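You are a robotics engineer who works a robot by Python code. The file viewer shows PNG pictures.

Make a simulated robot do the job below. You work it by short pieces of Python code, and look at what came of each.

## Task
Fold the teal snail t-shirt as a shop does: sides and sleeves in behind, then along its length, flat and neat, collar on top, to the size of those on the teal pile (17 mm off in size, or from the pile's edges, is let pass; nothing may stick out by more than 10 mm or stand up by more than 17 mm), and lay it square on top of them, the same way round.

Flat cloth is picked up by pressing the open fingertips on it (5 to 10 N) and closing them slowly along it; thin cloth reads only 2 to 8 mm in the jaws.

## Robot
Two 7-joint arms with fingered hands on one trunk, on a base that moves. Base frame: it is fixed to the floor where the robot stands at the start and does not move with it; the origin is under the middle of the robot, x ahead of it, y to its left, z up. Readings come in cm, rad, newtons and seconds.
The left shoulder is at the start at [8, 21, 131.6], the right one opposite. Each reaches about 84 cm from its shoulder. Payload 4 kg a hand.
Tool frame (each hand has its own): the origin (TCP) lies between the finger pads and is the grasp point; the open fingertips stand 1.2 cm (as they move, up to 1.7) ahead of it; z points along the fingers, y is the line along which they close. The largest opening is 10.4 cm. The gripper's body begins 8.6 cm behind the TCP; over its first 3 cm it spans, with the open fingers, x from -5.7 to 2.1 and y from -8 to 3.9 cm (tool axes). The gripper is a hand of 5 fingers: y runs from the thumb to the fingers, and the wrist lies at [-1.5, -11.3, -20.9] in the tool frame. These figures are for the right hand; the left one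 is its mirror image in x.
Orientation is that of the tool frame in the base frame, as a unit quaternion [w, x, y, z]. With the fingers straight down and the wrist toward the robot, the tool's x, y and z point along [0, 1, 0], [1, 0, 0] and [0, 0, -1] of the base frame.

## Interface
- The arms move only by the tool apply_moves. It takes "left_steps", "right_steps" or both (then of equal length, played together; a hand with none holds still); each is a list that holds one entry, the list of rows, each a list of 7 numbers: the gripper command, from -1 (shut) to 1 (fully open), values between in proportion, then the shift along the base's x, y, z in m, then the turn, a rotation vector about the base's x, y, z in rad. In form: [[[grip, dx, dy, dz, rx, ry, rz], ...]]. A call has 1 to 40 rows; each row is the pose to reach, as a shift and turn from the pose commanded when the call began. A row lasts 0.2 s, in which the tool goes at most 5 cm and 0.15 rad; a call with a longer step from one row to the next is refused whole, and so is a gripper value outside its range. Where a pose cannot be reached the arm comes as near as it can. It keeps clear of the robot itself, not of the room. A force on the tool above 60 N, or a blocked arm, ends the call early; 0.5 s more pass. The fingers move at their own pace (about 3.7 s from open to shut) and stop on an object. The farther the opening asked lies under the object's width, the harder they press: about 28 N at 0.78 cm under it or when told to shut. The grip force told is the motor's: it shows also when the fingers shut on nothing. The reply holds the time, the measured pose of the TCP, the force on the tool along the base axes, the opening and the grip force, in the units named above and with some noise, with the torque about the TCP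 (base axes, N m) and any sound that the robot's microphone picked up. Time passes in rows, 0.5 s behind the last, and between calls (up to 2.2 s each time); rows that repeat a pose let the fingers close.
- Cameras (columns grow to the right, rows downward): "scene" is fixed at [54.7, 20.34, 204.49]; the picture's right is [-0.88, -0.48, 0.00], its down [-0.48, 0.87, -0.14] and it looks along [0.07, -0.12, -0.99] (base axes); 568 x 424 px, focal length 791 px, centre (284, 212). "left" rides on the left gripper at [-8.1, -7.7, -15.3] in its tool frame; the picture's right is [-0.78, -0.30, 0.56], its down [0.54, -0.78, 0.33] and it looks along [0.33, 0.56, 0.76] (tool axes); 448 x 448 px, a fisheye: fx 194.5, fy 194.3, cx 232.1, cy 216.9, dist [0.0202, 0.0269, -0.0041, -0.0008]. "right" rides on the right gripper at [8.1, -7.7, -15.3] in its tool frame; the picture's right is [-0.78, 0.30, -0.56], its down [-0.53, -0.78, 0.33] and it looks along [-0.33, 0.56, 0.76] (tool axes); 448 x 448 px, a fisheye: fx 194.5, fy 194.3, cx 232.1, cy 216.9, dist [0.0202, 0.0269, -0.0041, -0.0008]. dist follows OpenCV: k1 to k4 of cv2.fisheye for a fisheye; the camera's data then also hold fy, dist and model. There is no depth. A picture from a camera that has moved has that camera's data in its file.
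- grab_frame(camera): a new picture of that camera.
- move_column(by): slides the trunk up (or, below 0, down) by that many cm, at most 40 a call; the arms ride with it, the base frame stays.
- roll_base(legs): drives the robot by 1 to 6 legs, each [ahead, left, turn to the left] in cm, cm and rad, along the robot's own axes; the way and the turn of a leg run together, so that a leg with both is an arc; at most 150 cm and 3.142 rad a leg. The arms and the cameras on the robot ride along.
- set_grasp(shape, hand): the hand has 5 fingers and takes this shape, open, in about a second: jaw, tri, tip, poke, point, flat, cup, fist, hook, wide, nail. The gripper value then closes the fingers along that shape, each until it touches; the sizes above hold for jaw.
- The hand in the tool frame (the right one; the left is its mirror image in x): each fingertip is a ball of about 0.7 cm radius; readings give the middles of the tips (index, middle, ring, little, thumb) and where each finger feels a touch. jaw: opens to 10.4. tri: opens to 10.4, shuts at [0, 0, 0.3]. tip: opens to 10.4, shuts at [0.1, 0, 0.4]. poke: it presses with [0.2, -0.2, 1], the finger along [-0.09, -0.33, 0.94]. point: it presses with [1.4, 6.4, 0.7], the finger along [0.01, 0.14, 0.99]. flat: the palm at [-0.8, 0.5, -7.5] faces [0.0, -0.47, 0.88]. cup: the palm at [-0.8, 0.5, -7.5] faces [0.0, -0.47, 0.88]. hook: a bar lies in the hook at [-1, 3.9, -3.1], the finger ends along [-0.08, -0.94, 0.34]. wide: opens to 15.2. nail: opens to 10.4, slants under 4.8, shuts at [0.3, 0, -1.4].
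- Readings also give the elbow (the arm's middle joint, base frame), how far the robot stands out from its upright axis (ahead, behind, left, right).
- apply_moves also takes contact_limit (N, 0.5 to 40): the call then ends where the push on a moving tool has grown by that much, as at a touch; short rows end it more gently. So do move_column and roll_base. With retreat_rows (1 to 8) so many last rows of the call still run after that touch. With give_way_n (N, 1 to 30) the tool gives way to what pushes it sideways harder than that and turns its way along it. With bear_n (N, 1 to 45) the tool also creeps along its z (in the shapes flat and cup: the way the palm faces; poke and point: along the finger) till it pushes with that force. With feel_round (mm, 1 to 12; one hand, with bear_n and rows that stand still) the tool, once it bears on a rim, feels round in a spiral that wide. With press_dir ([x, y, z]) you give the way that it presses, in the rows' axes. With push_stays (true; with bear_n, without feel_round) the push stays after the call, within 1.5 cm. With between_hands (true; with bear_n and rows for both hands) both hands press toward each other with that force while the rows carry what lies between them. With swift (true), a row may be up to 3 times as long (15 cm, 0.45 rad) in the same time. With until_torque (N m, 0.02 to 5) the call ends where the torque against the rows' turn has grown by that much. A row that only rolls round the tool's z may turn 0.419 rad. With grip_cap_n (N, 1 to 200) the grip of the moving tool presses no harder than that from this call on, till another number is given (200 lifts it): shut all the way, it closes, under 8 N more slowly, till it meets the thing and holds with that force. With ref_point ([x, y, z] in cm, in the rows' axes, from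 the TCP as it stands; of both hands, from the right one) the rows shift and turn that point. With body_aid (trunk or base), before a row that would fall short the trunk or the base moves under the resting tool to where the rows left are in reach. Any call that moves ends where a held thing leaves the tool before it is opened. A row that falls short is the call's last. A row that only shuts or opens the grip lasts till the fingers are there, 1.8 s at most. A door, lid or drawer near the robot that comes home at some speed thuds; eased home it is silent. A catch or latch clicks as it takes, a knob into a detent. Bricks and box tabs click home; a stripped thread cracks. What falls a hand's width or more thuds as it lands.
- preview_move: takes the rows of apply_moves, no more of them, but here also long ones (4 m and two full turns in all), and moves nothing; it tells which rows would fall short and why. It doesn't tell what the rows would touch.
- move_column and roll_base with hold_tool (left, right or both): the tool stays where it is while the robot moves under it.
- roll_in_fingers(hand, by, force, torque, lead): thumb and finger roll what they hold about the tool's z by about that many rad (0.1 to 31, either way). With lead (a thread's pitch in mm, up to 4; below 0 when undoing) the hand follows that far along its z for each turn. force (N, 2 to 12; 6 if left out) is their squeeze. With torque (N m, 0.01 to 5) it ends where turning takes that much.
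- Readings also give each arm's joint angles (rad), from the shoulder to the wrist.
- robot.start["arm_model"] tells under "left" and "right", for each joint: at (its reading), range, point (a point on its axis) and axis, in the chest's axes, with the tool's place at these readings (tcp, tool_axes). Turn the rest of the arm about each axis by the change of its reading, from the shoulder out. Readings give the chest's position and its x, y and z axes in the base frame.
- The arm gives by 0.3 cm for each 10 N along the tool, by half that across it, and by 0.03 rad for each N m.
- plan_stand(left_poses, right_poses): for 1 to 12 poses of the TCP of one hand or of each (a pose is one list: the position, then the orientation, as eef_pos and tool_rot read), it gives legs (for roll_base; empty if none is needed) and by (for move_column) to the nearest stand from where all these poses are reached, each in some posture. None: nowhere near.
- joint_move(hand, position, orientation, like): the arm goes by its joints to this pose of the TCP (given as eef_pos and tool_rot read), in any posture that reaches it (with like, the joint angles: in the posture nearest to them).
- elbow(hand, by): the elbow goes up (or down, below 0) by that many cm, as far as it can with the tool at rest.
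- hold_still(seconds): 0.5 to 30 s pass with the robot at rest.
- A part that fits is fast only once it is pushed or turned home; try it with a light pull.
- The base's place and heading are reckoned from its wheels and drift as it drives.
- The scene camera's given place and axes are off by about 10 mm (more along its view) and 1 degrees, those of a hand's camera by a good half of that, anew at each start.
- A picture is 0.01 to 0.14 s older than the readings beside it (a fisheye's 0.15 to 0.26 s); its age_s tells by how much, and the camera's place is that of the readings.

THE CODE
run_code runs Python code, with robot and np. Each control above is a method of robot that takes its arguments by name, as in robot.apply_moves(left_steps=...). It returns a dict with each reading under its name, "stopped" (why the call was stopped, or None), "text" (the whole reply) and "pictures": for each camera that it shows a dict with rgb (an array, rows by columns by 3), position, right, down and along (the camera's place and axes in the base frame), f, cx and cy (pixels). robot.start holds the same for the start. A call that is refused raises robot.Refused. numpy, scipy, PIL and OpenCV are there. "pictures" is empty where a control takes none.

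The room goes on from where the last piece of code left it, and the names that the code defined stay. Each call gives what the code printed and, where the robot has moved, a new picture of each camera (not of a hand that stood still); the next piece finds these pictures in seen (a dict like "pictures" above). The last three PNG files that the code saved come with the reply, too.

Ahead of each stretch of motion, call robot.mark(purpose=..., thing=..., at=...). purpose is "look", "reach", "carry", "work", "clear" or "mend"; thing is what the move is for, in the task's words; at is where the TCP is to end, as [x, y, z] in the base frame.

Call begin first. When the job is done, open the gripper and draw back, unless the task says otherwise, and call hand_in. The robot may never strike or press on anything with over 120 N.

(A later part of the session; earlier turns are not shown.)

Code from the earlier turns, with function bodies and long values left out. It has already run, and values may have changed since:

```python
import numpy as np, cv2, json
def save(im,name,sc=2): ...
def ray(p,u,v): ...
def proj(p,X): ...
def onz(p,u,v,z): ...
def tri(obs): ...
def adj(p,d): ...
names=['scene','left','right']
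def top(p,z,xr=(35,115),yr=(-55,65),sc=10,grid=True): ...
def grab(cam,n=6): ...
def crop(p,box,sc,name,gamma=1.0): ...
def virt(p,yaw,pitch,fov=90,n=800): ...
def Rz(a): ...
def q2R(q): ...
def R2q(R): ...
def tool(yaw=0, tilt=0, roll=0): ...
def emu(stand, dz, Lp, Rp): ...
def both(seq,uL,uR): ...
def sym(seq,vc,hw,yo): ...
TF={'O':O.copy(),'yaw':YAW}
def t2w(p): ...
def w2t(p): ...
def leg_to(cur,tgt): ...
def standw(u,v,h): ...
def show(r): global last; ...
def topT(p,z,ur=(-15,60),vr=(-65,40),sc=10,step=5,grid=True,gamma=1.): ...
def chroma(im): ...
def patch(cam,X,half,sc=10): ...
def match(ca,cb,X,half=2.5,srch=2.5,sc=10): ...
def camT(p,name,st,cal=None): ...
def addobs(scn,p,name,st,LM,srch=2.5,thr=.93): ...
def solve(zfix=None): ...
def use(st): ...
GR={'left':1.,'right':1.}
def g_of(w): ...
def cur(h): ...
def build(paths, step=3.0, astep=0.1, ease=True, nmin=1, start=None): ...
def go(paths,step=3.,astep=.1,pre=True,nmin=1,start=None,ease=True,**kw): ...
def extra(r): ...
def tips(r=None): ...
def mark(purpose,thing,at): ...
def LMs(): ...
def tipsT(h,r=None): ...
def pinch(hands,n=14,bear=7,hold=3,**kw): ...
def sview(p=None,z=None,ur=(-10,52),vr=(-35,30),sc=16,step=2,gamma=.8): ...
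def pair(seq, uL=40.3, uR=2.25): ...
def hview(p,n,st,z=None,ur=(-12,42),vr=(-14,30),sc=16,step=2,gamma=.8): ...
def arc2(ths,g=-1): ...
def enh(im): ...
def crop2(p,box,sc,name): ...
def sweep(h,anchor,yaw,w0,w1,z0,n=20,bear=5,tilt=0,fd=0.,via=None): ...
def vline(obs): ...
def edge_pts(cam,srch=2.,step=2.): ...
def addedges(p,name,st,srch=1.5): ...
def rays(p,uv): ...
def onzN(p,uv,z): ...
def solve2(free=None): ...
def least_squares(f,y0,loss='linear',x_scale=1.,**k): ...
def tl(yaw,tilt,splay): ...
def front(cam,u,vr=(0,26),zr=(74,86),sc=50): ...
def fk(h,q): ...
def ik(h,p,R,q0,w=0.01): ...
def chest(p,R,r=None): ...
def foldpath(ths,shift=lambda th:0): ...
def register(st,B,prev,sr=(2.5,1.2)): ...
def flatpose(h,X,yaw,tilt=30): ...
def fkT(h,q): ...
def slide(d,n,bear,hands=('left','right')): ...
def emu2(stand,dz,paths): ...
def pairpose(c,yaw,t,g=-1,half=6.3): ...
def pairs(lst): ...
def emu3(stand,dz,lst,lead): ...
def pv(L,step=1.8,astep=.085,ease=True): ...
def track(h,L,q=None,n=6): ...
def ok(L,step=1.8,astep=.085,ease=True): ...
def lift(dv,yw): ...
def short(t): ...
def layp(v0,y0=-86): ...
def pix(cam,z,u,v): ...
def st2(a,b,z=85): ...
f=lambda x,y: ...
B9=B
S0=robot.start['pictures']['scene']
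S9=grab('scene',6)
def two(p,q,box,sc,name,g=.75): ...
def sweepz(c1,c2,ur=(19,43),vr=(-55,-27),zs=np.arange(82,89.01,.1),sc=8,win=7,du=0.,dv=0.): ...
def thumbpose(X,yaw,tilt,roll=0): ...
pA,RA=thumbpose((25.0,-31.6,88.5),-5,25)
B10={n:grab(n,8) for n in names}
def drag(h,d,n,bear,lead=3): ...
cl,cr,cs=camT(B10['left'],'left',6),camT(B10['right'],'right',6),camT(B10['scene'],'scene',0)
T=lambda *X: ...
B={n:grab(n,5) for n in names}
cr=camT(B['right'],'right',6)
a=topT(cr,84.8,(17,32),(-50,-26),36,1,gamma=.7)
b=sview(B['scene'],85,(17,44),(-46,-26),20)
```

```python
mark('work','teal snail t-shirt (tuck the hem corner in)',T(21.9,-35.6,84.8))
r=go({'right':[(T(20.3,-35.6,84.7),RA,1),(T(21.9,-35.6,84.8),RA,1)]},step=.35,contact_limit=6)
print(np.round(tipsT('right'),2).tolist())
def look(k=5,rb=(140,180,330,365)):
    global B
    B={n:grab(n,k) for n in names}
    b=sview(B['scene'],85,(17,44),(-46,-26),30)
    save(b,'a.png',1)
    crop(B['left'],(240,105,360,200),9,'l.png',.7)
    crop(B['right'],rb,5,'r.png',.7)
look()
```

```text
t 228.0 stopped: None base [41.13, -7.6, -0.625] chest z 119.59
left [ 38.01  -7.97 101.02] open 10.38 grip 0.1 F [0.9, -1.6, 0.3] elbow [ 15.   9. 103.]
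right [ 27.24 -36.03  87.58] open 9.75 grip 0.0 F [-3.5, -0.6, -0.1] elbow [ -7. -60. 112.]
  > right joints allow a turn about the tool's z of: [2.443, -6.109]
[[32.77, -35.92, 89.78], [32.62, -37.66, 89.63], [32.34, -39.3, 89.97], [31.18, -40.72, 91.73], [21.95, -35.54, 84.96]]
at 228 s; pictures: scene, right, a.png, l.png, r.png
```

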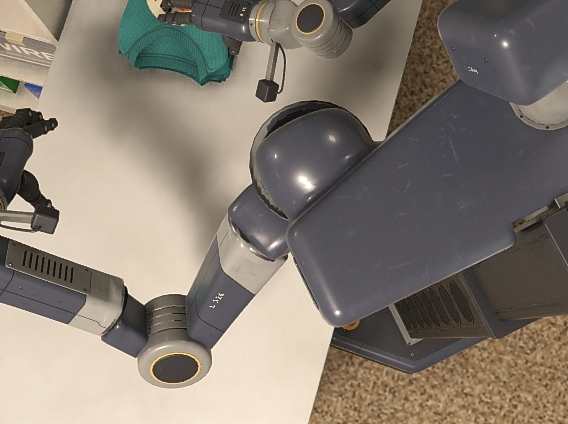

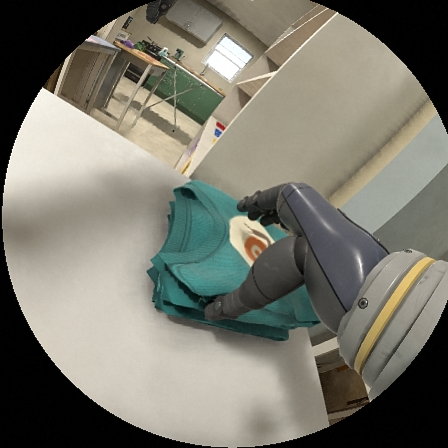

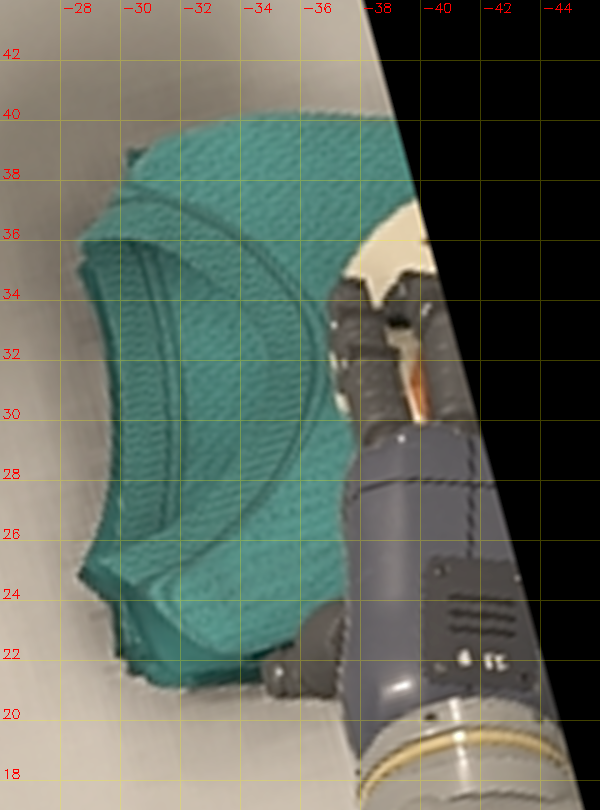

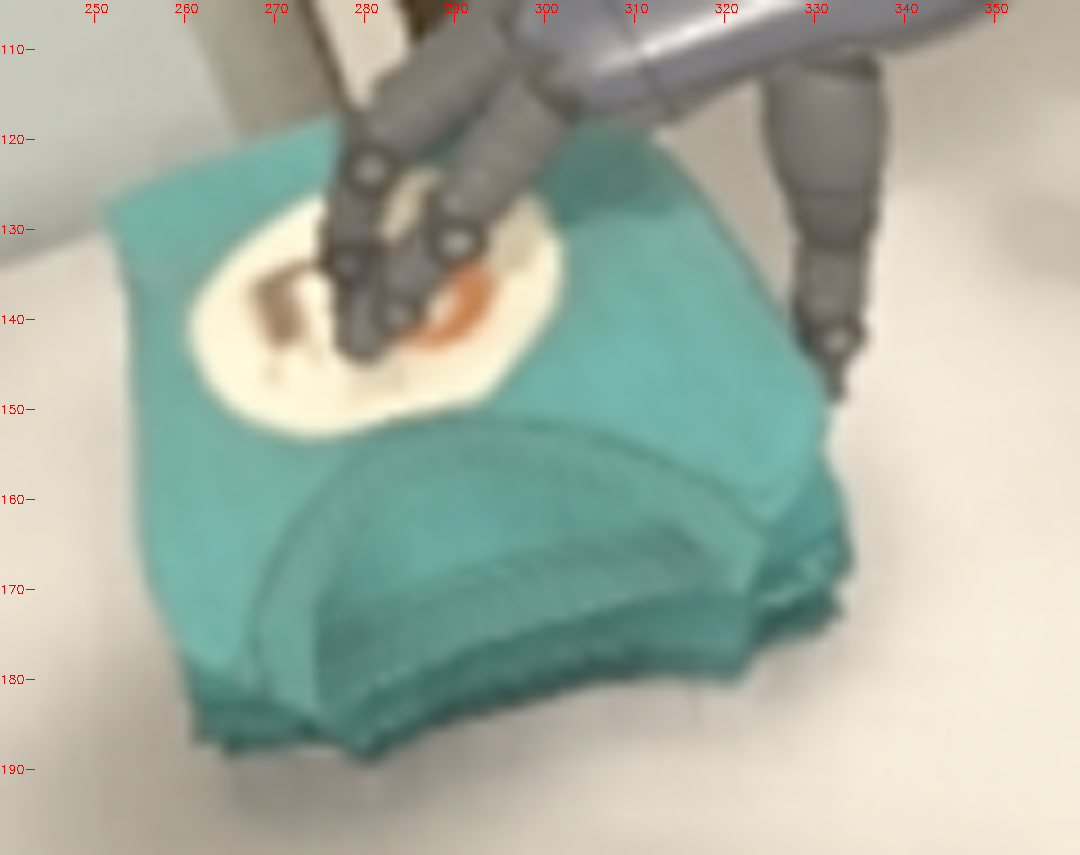

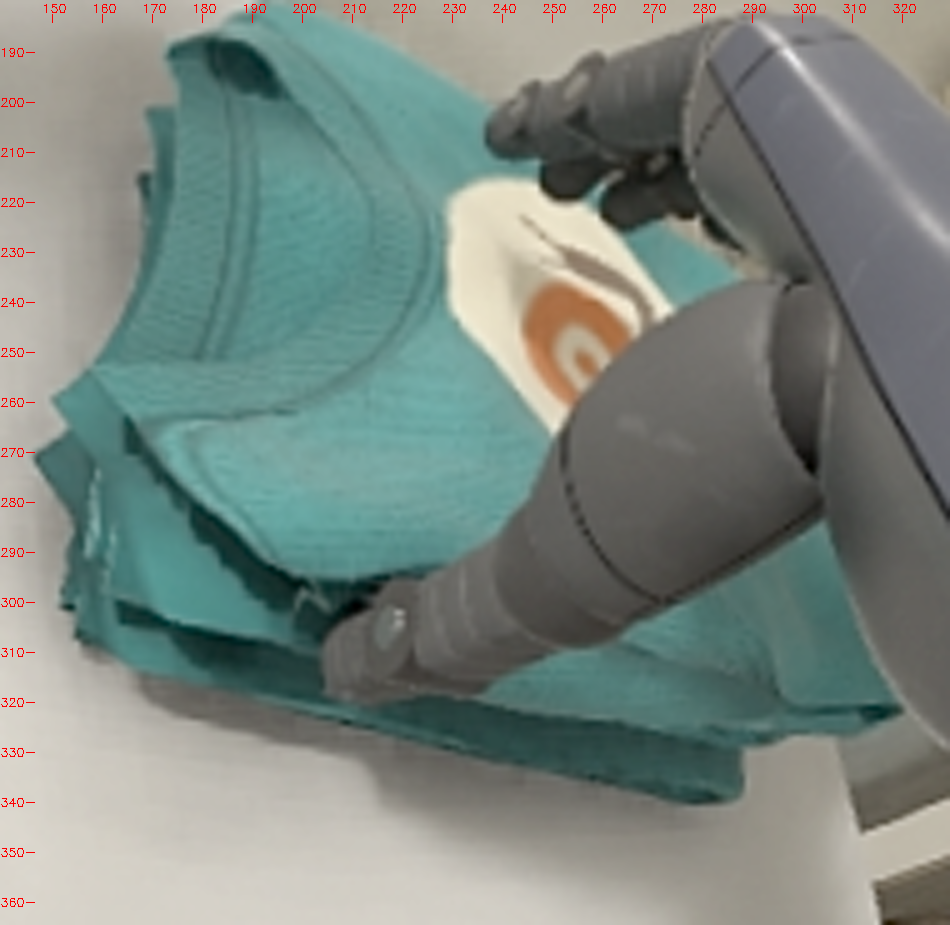

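```python
mark('clear','teal snail t-shirt',T(17.6,-35.6,85.6))
r=go({'right':[(T(20.0,-35.6,84.9),RA,1),(T(17.6,-35.6,85.6),RA,1)]},step=.7)
look(6,(140,160,330,345));B13=B
```

```text
t 230.2 stopped: None base [41.13, -7.6, -0.625] chest z 119.56
left [ 38.01  -7.96 101.02] open 10.38 grip 0.0 F [0.7, -1.8, 0.3] elbow [ 15.   9. 103.]
right [ 22.89 -36.12  88.3 ] open 10.38 grip 0.1 F [-0.2, 0.9, 1.1] elbow [ -9. -62. 112.]
  > right joints allow a turn about the tool's z of: [2.269, -3.665]
at 230 s; pictures: scene, right, a.png, l.png, r.png
```

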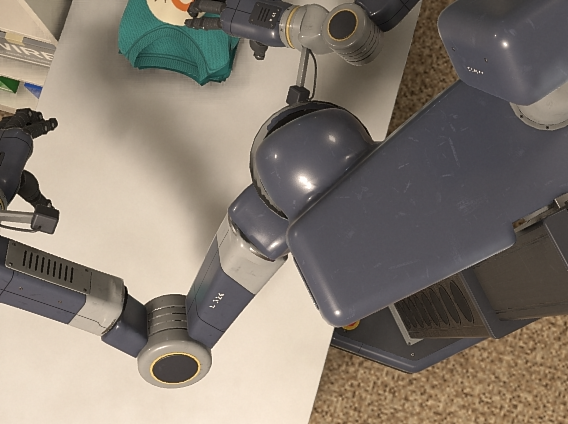

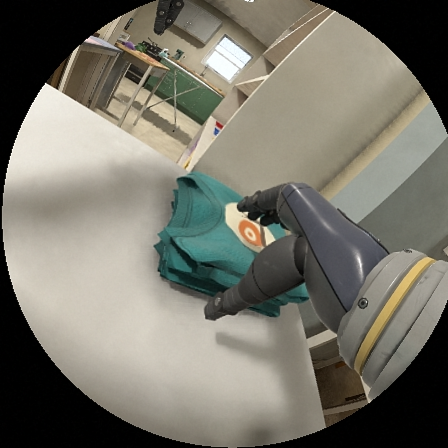

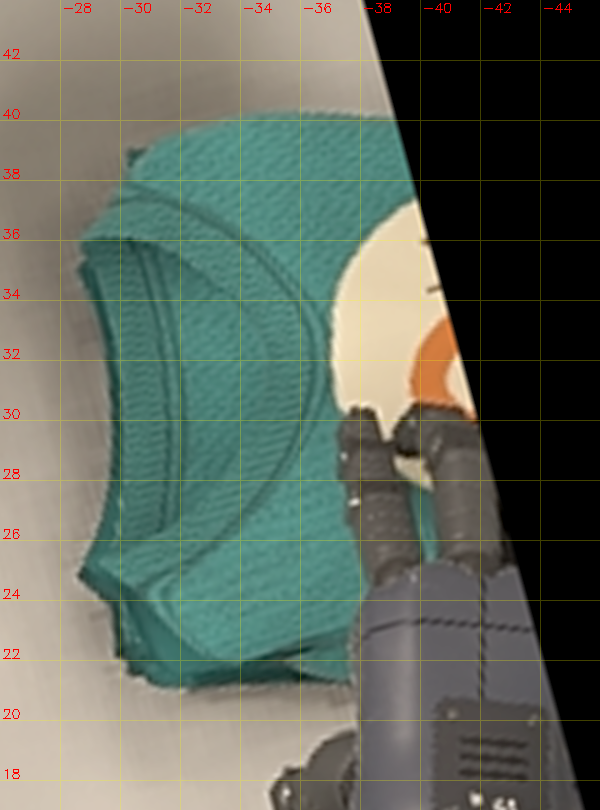

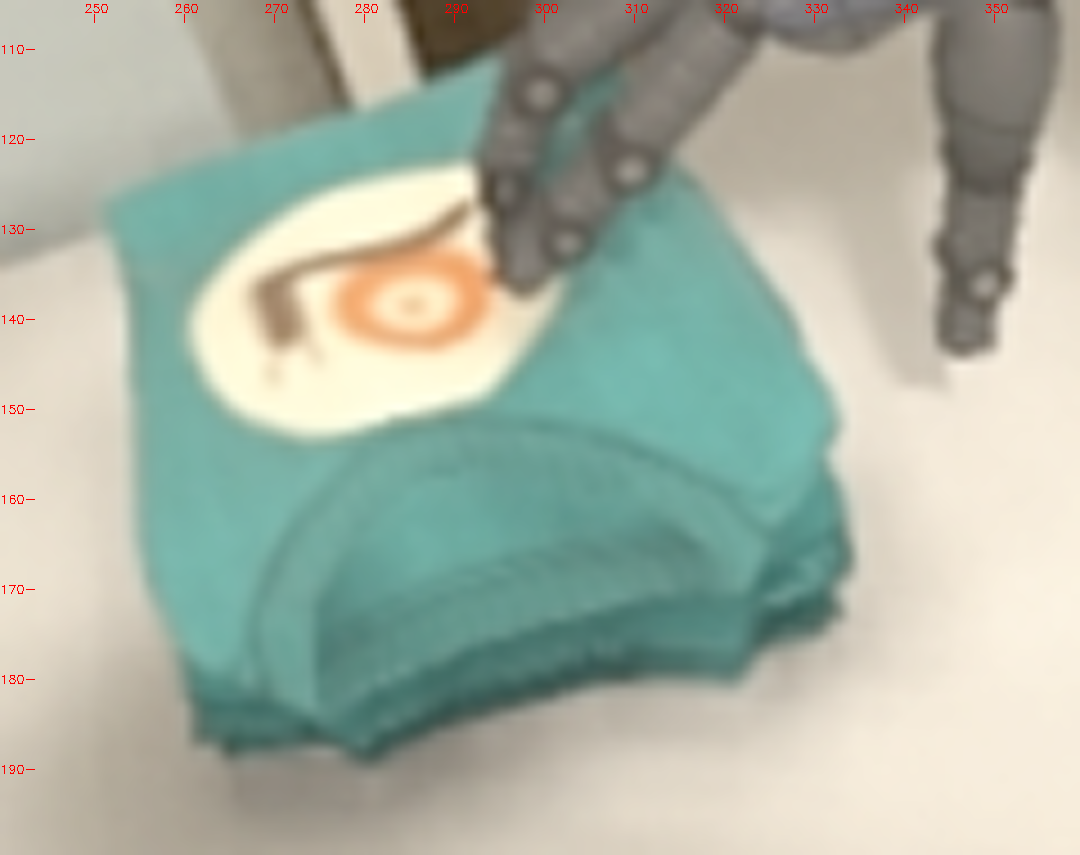

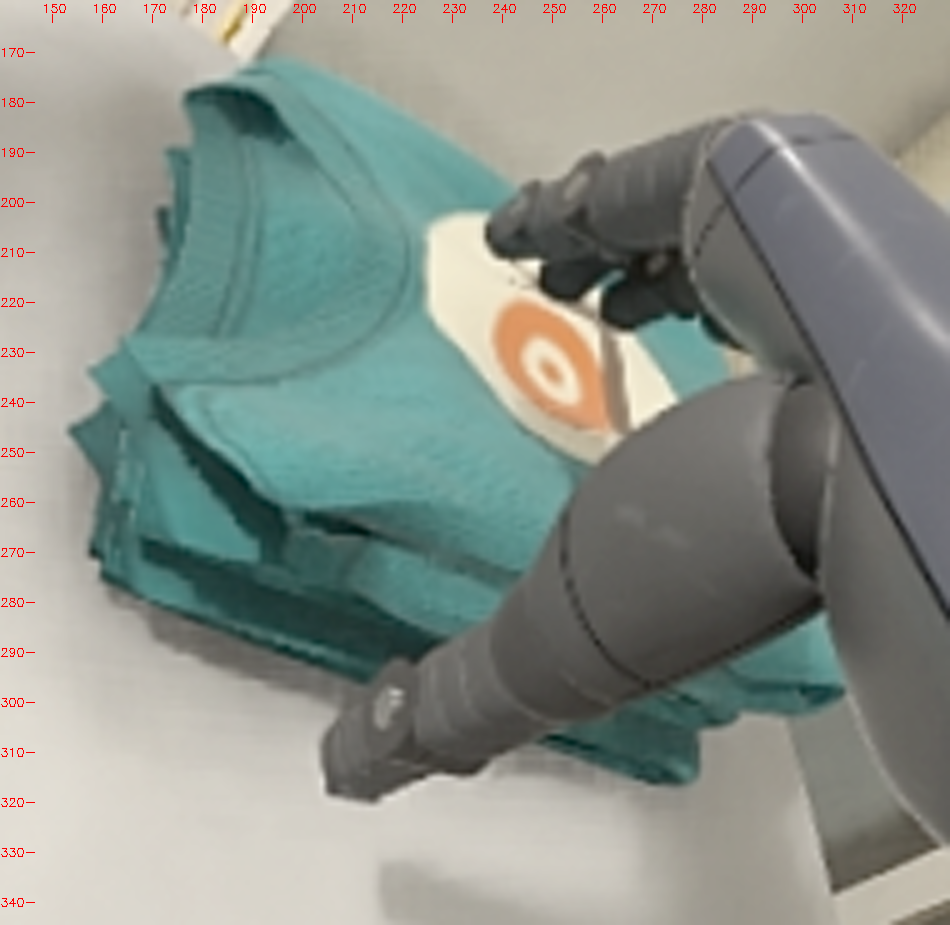

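```python
mark('work','teal snail t-shirt (square the near side)',T(22.2,-43.6,84.85))
W=[(19.3,-38.6,85.0),(20.4,-39.3,84.8),(22.0,-39.3,84.85),(20.0,-39.6,84.9),(19.8,-42.6,84.85),(20.8,-43.6,84.8),(22.2,-43.6,84.85)]
r=go({'right':[(T(*w),RA,1) for w in W]},step=.55,ease=False,contact_limit=7)
print(np.round(tipsT('right'),2).tolist())
if r['stopped'] is None:
    mark('clear','teal snail t-shirt',T(17,-44,89))
    r=go({'right':[(T(20.2,-43.6,85.0),RA,1),(T(17.8,-43.8,86.8),RA,1),(T(17,-44,89),RA,1)]},step=.9)
look(6,(120,170,300,345));B14=B
```

```text
t 236.7 stopped: None base [41.13, -7.6, -0.625] chest z 119.59
left [ 38.02  -7.97 101.01] open 10.38 grip 0.0 F [1.2, -0.9, -0.5] elbow [ 15.   9. 103.]
right [ 27.58 -43.98  87.54] open 10.38 grip 0.1 F [-4.0, -0.1, 0.4] elbow [-11. -64. 113.]
  > right joints allow a turn about the tool's z of: [2.618, -5.934]
[[33.11, -43.87, 89.74], [32.96, -45.6, 89.59], [32.69, -47.24, 89.93], [31.53, -48.66, 91.69], [22.25, -43.54, 84.87]]
t 239.1 stopped: None base [41.13, -7.6, -0.625] chest z 119.6
left [ 38.    -7.97 101.02] open 10.38 grip 0.1 F [0.9, -0.9, -0.7] elbow [ 15.   9. 103.]
right [ 22.26 -44.49  91.71] open 10.38 grip 0.1 F [-1.1, 0.8, -1.2] elbow [-15. -67. 116.]
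  > right joints allow a turn about the tool's z of: [2.269, -3.491]
at 239 s; pictures: scene, right, a.png, l.png, r.png
```

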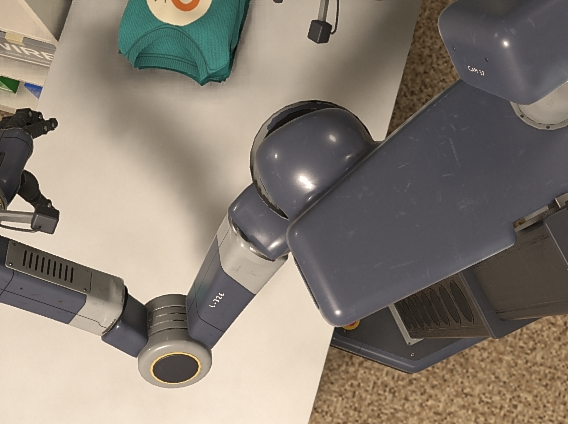

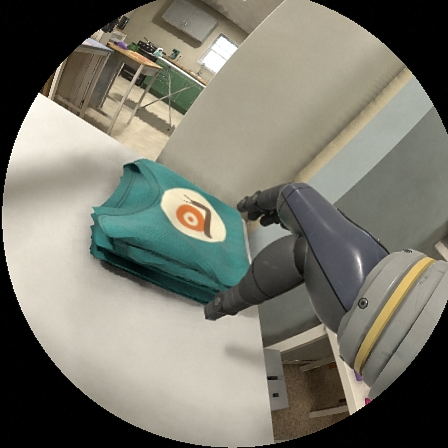

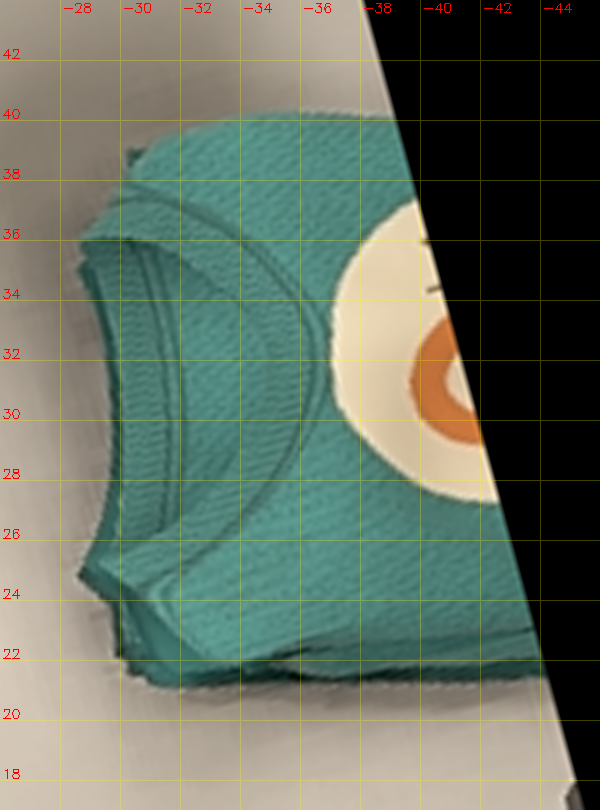

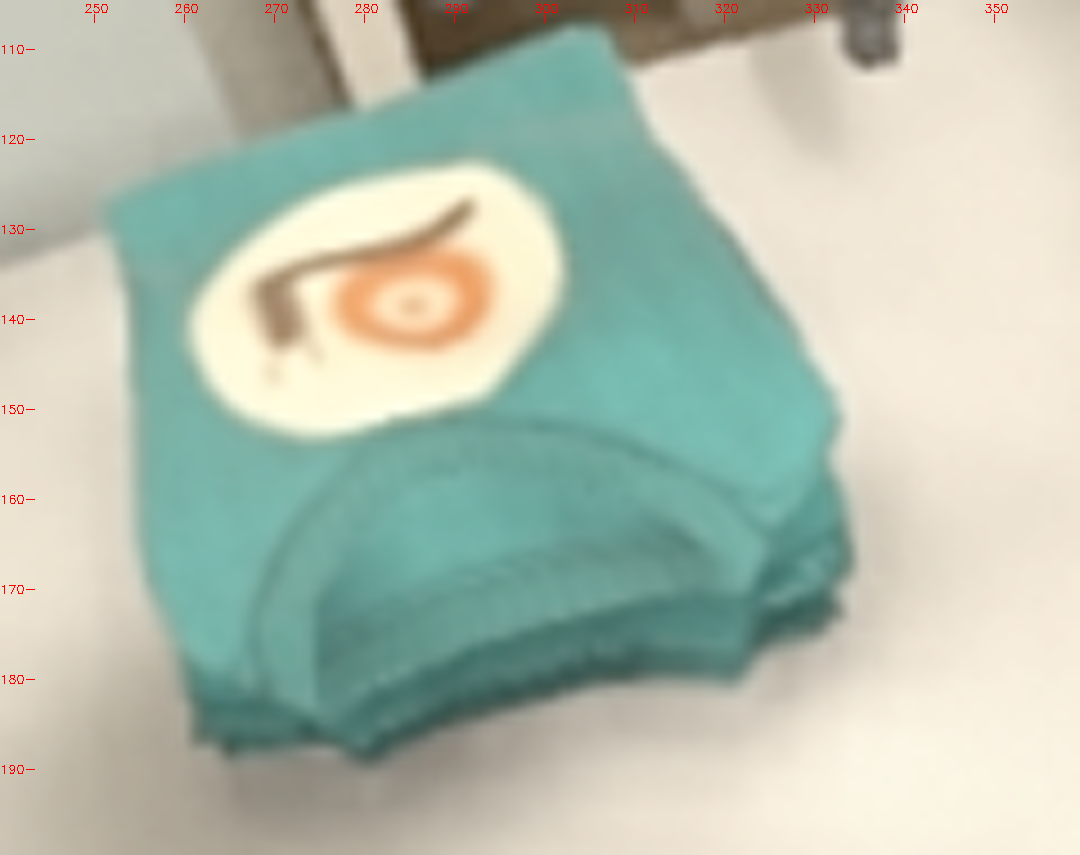

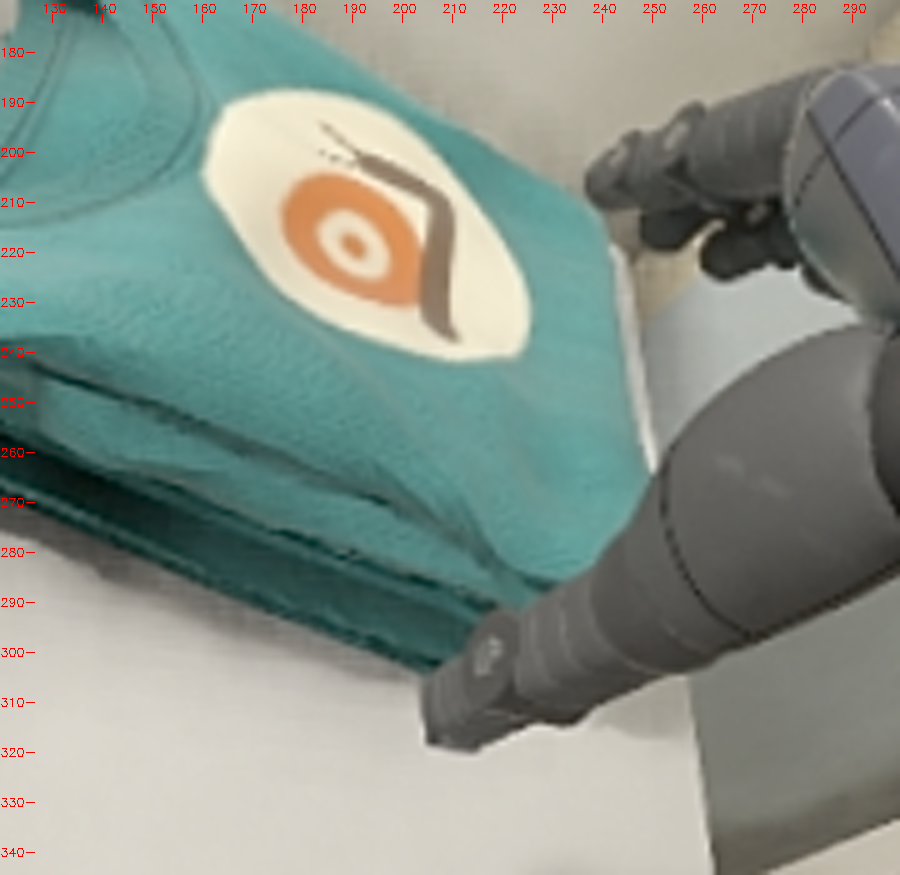

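```python
BR=grab('right',10);BL=grab('left',10);BS=grab('scene',6)
cl,cr,cs=camT(BL,'left',6),camT(BR,'right',6),camT(BS,'scene',0)
print(cr['position'])
crop(BR,(80,150,260,320),6,'r.png',.6)
save(front(cr,22.4,(-56,-26),(79,91),40),'a.png',1)
crop(BS,(105,0,265,95),7,'s.png',.7)
```

```text
[  9.01279573 -35.01859405 102.63457938]
at 239 s; pictures: r.png, a.png, s.png
```

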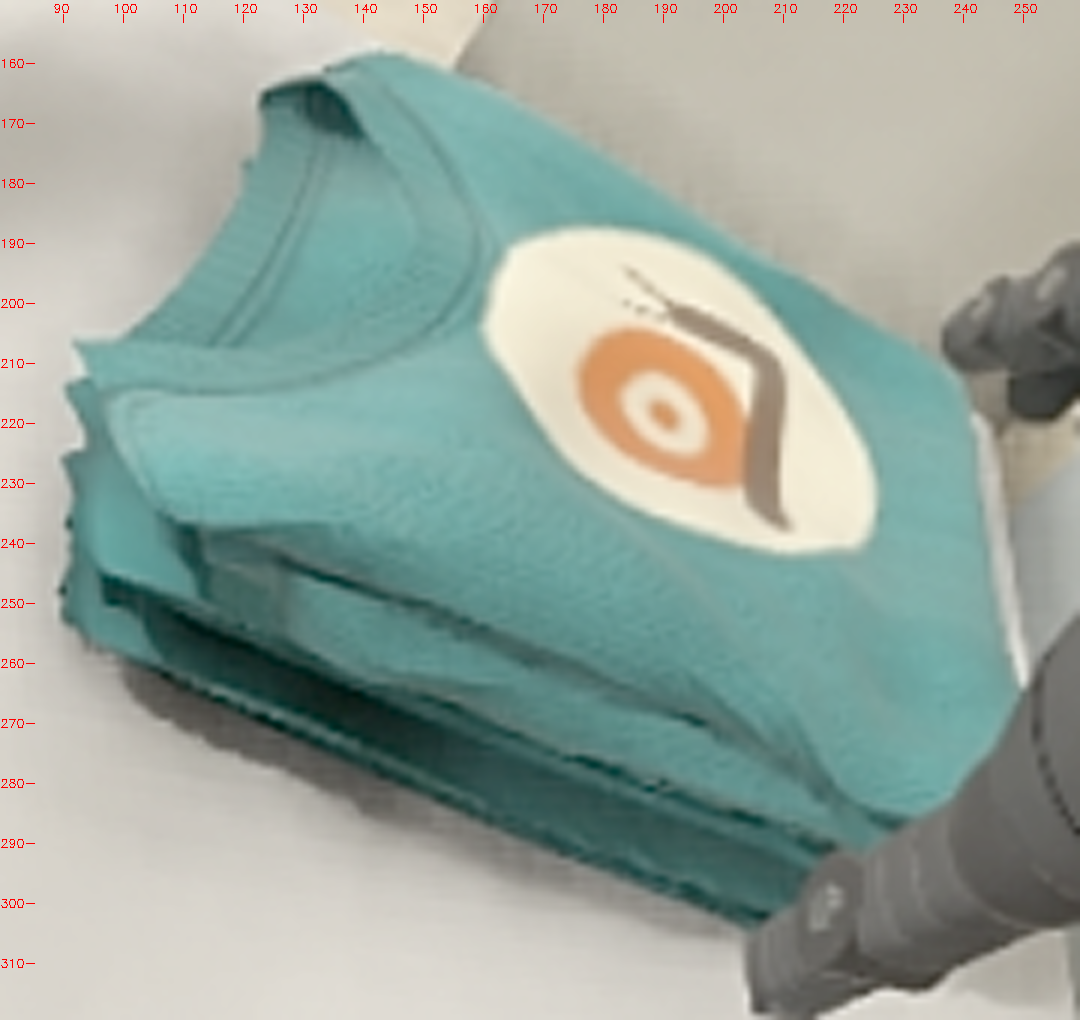

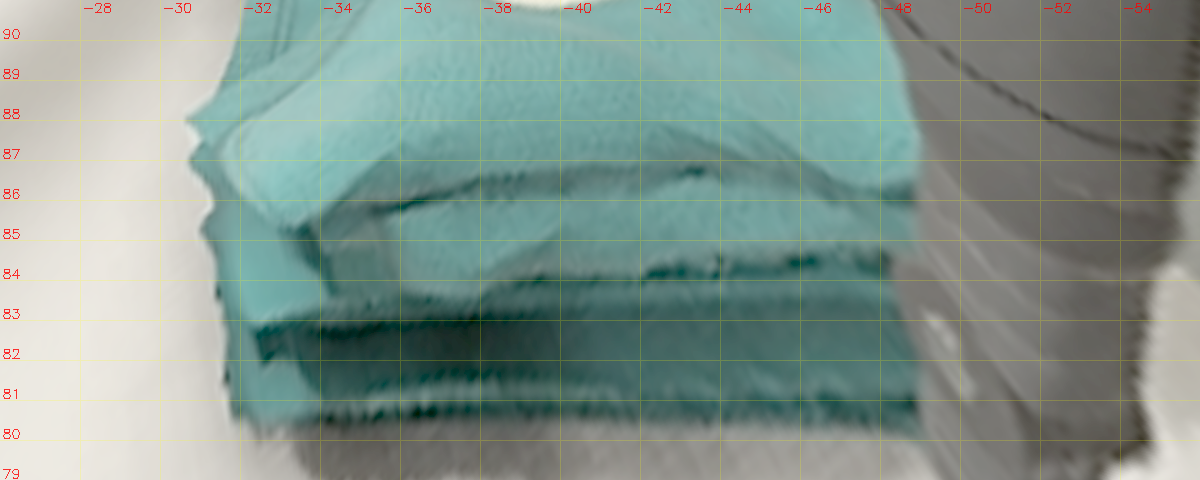

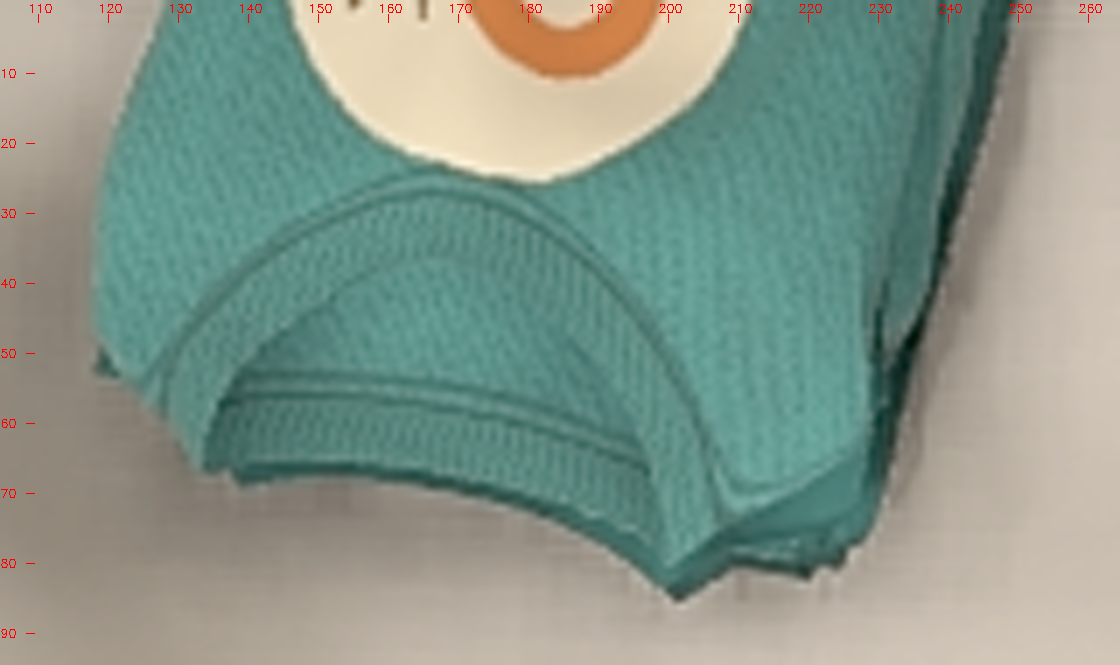

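```python
mark('reach','teal snail t-shirt (folded end)',(27,-48.5,82))
r=robot.set_grasp(shape='flat',hand='right');show(r);GR['right']=1
print(r['right_fingertips'])
pP,RP=flatpose('right',(39.0,-49.8,90.5),2,30);print(pP)
r=go({'right':[(pP,RP,1)]},step=1.5)
print(np.round(tipsT('right'),1).tolist())
B={n:grab(n,8) for n in names};B15=B
cl,cr=camT(B['left'],'left',6),camT(B['right'],'right',6);print(cr['position'])
save(B['right']['rgb'],'r.png',2)
save(np.vstack([front(cr,22.6,(-56,-26),(79,93),36),front(cr,39.8,(-56,-26),(82,93),36)]),'a.png',1)
crop(B['left'],(235,70,375,200),8,'l.png',.7)
```

```text
t 240.0 stopped: None base [41.13, -7.6, -0.625] chest z 119.6
left [ 38.01  -7.97 101.02] open 10.38 grip 0.1 F [1.0, -1.0, -0.6] elbow [ 15.   9. 103.]
right [ 22.28 -44.48  91.69] open 0.0 grip 0.0 F [-1.1, 0.9, -1.1] elbow [-15. -67. 116.]
[[1.1, 9.07, -1.79], [-1.11, 10.2, -1.62], [-3.26, 9.19, -1.83], [-5.21, 7.24, -3.12], [4.61, 5.43, -4.65]]
[ 30.94269011 -48.97069087  83.99703885]
t 242.5 stopped: None base [41.13, -7.6, -0.625] chest z 119.53
left [ 38.01  -7.98 101.  ] open 10.38 grip 0.1 F [0.0, -1.7, -0.2] elbow [ 15.   9. 102.]
right [ 30.94 -49.01  84.02] open 0.0 grip 0.0 F [-2.3, 1.6, 0.7] elbow [-14. -64. 108.]
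  > right joints allow a turn about the tool's z of: [2.967, -2.094]
[[37.9, -47.6, 90.3], [39.1, -49.8, 91.0], [38.4, -52.0, 91.0], [35.8, -54.2, 90.5], [33.4, -44.9, 90.8]]
[ 15.80352463 -41.17664885  93.68872623]
at 242 s; pictures: scene, right, r.png, a.png, l.png
```

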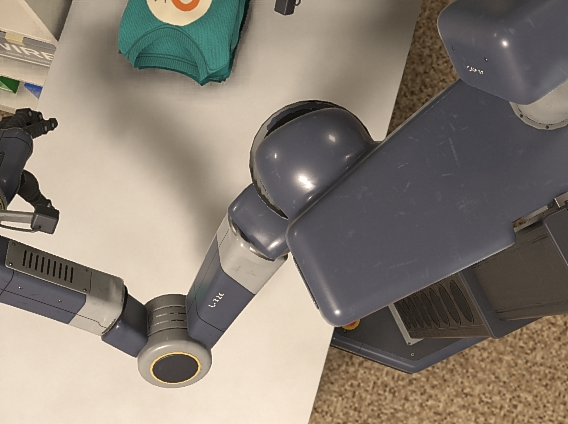

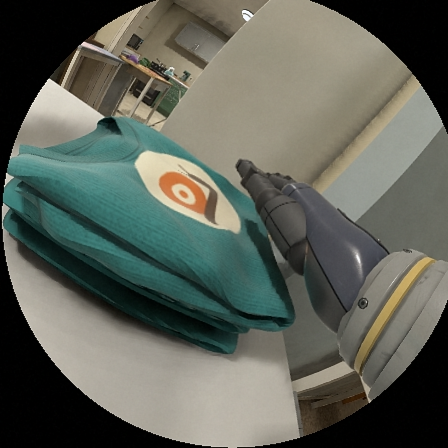

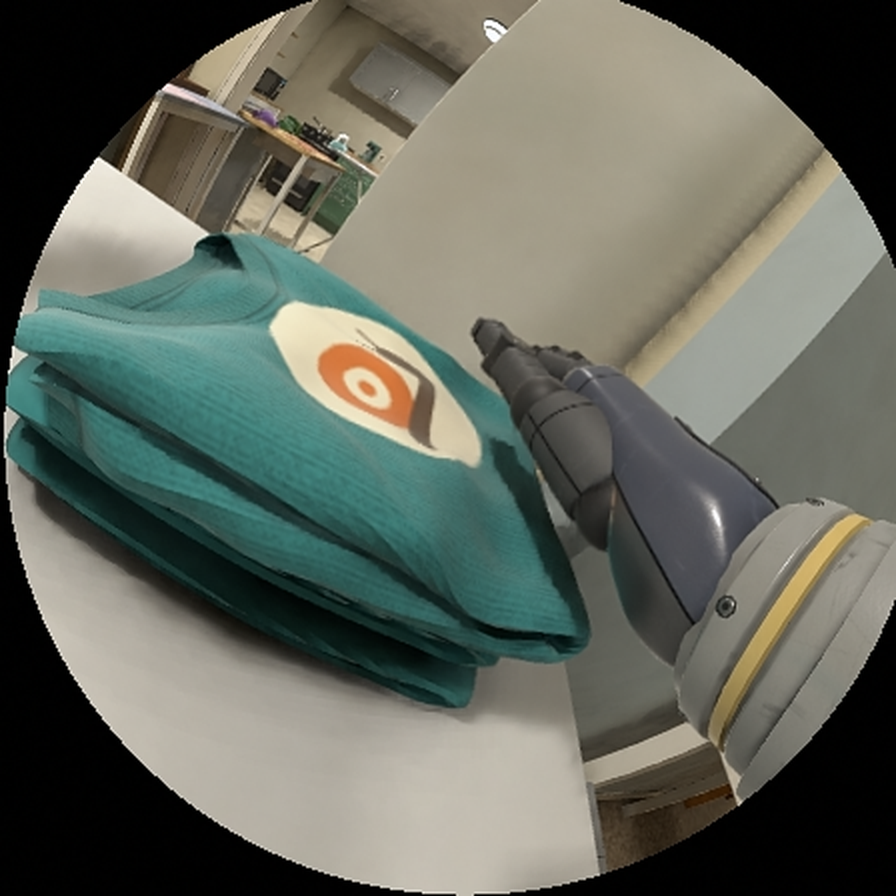

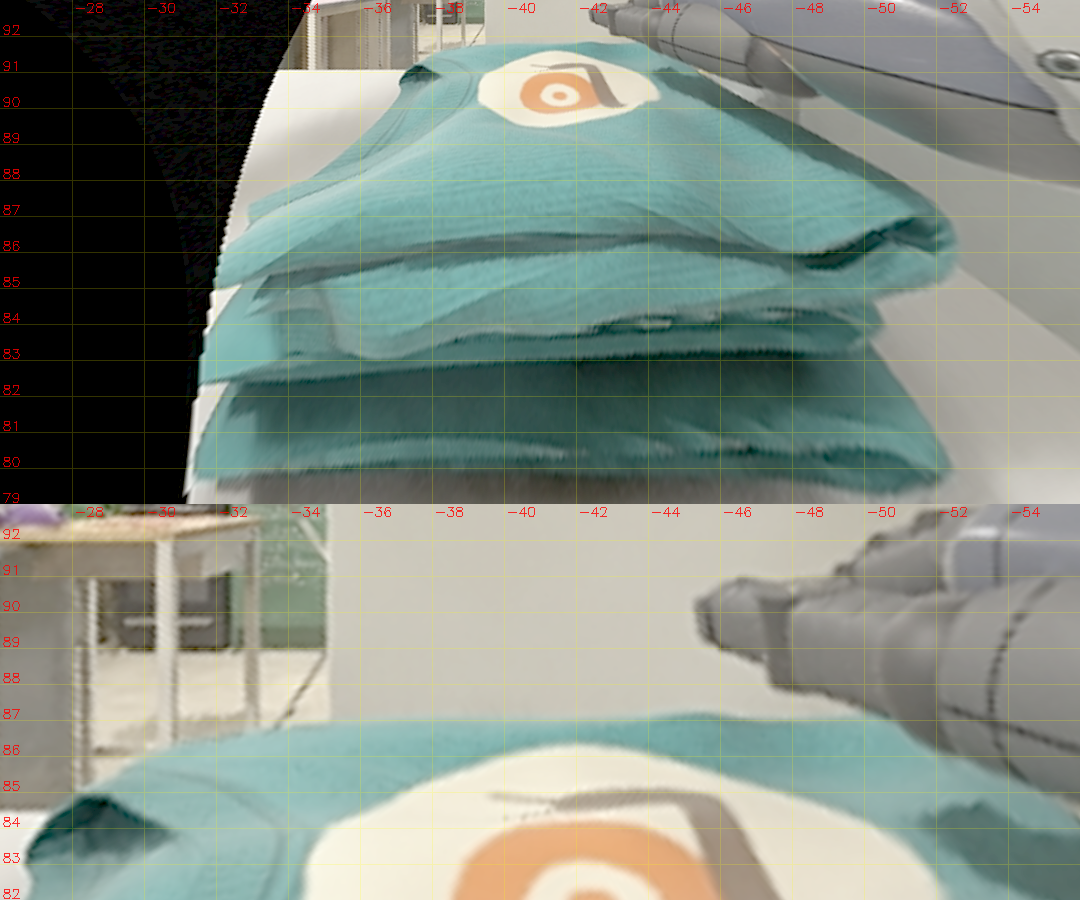

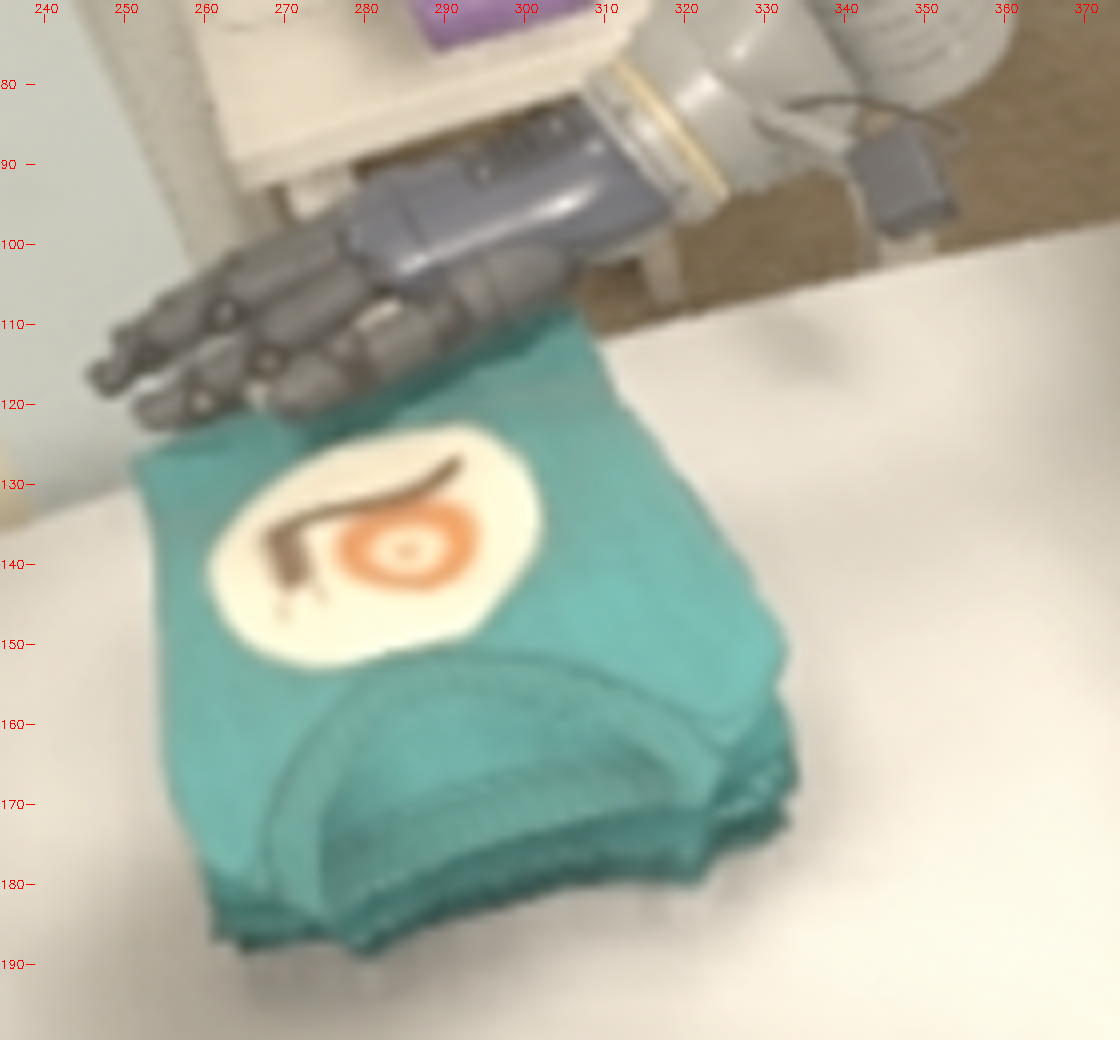

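```python
def press(X,yaw=2,bear=15,n=7,via=(),tilt=30):
    p,R=flatpose('right',X,yaw,tilt)
    mark('work','teal snail t-shirt (press flat)',p-[0,0,1])
    r=go({'right':[(flatpose('right',v,yaw,tilt)[0],R,1) for v in via]+[(p,R,1)]},step=1.2)
    r=robot.apply_moves(right_steps=[[[1,0,0,0,0,0,0]]*n],bear_n=bear);show(r);extra(r)
    print(np.round(tipsT('right'),1).tolist());return r
def side(k=6):
    global B
    B={n:grab(n,k) for n in names}
    cr=camT(B['right'],'right',6);print(np.round(cr['position'],1))
    save(B['right']['rgb'],'r.png',2)
    save(np.vstack([front(cr,22.6,(-56,-26),(79,91),36),front(cr,39.3,(-56,-26),(83,90),36)]),'a.png',1)
    crop(B['left'],(235,70,375,200),7,'l.png',.7)
r=press((39.0,-49.6,87.6))
side()
```

```text
t 243.8 stopped: None base [41.13, -7.6, -0.625] chest z 119.53
left [ 38.    -7.97 101.02] open 10.38 grip 0.0 F [0.2, -1.9, 0.0] elbow [ 15.   9. 103.]
right [ 30.84 -48.82  80.56] open 0.0 grip 0.1 F [-3.0, 0.4, 0.7] elbow [-15. -62. 104.]
  > right joints allow a turn about the tool's z of: [2.793, -1.92]
t 245.7 stopped: None base [41.13, -7.6, -0.625] chest z 119.54
left [ 37.95  -7.94 101.03] open 10.38 grip 0.1 F [0.2, -1.8, -0.2] elbow [ 15.   9. 103.]
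right [ 30.89 -48.69  79.21] open 0.0 grip 0.1 F [-4.5, -0.1, 14.2] elbow [-15. -61. 103.]
  > right joints allow a turn about the tool's z of: [2.618, -1.745]
[[38.1, -47.3, 86.6], [39.1, -49.6, 86.2], [38.3, -51.8, 86.1], [35.8, -54.0, 85.6], [33.4, -44.7, 86.2]]
[ 15.8 -41.1  89. ]
at 247 s; pictures: scene, right, r.png, a.png, l.png
```

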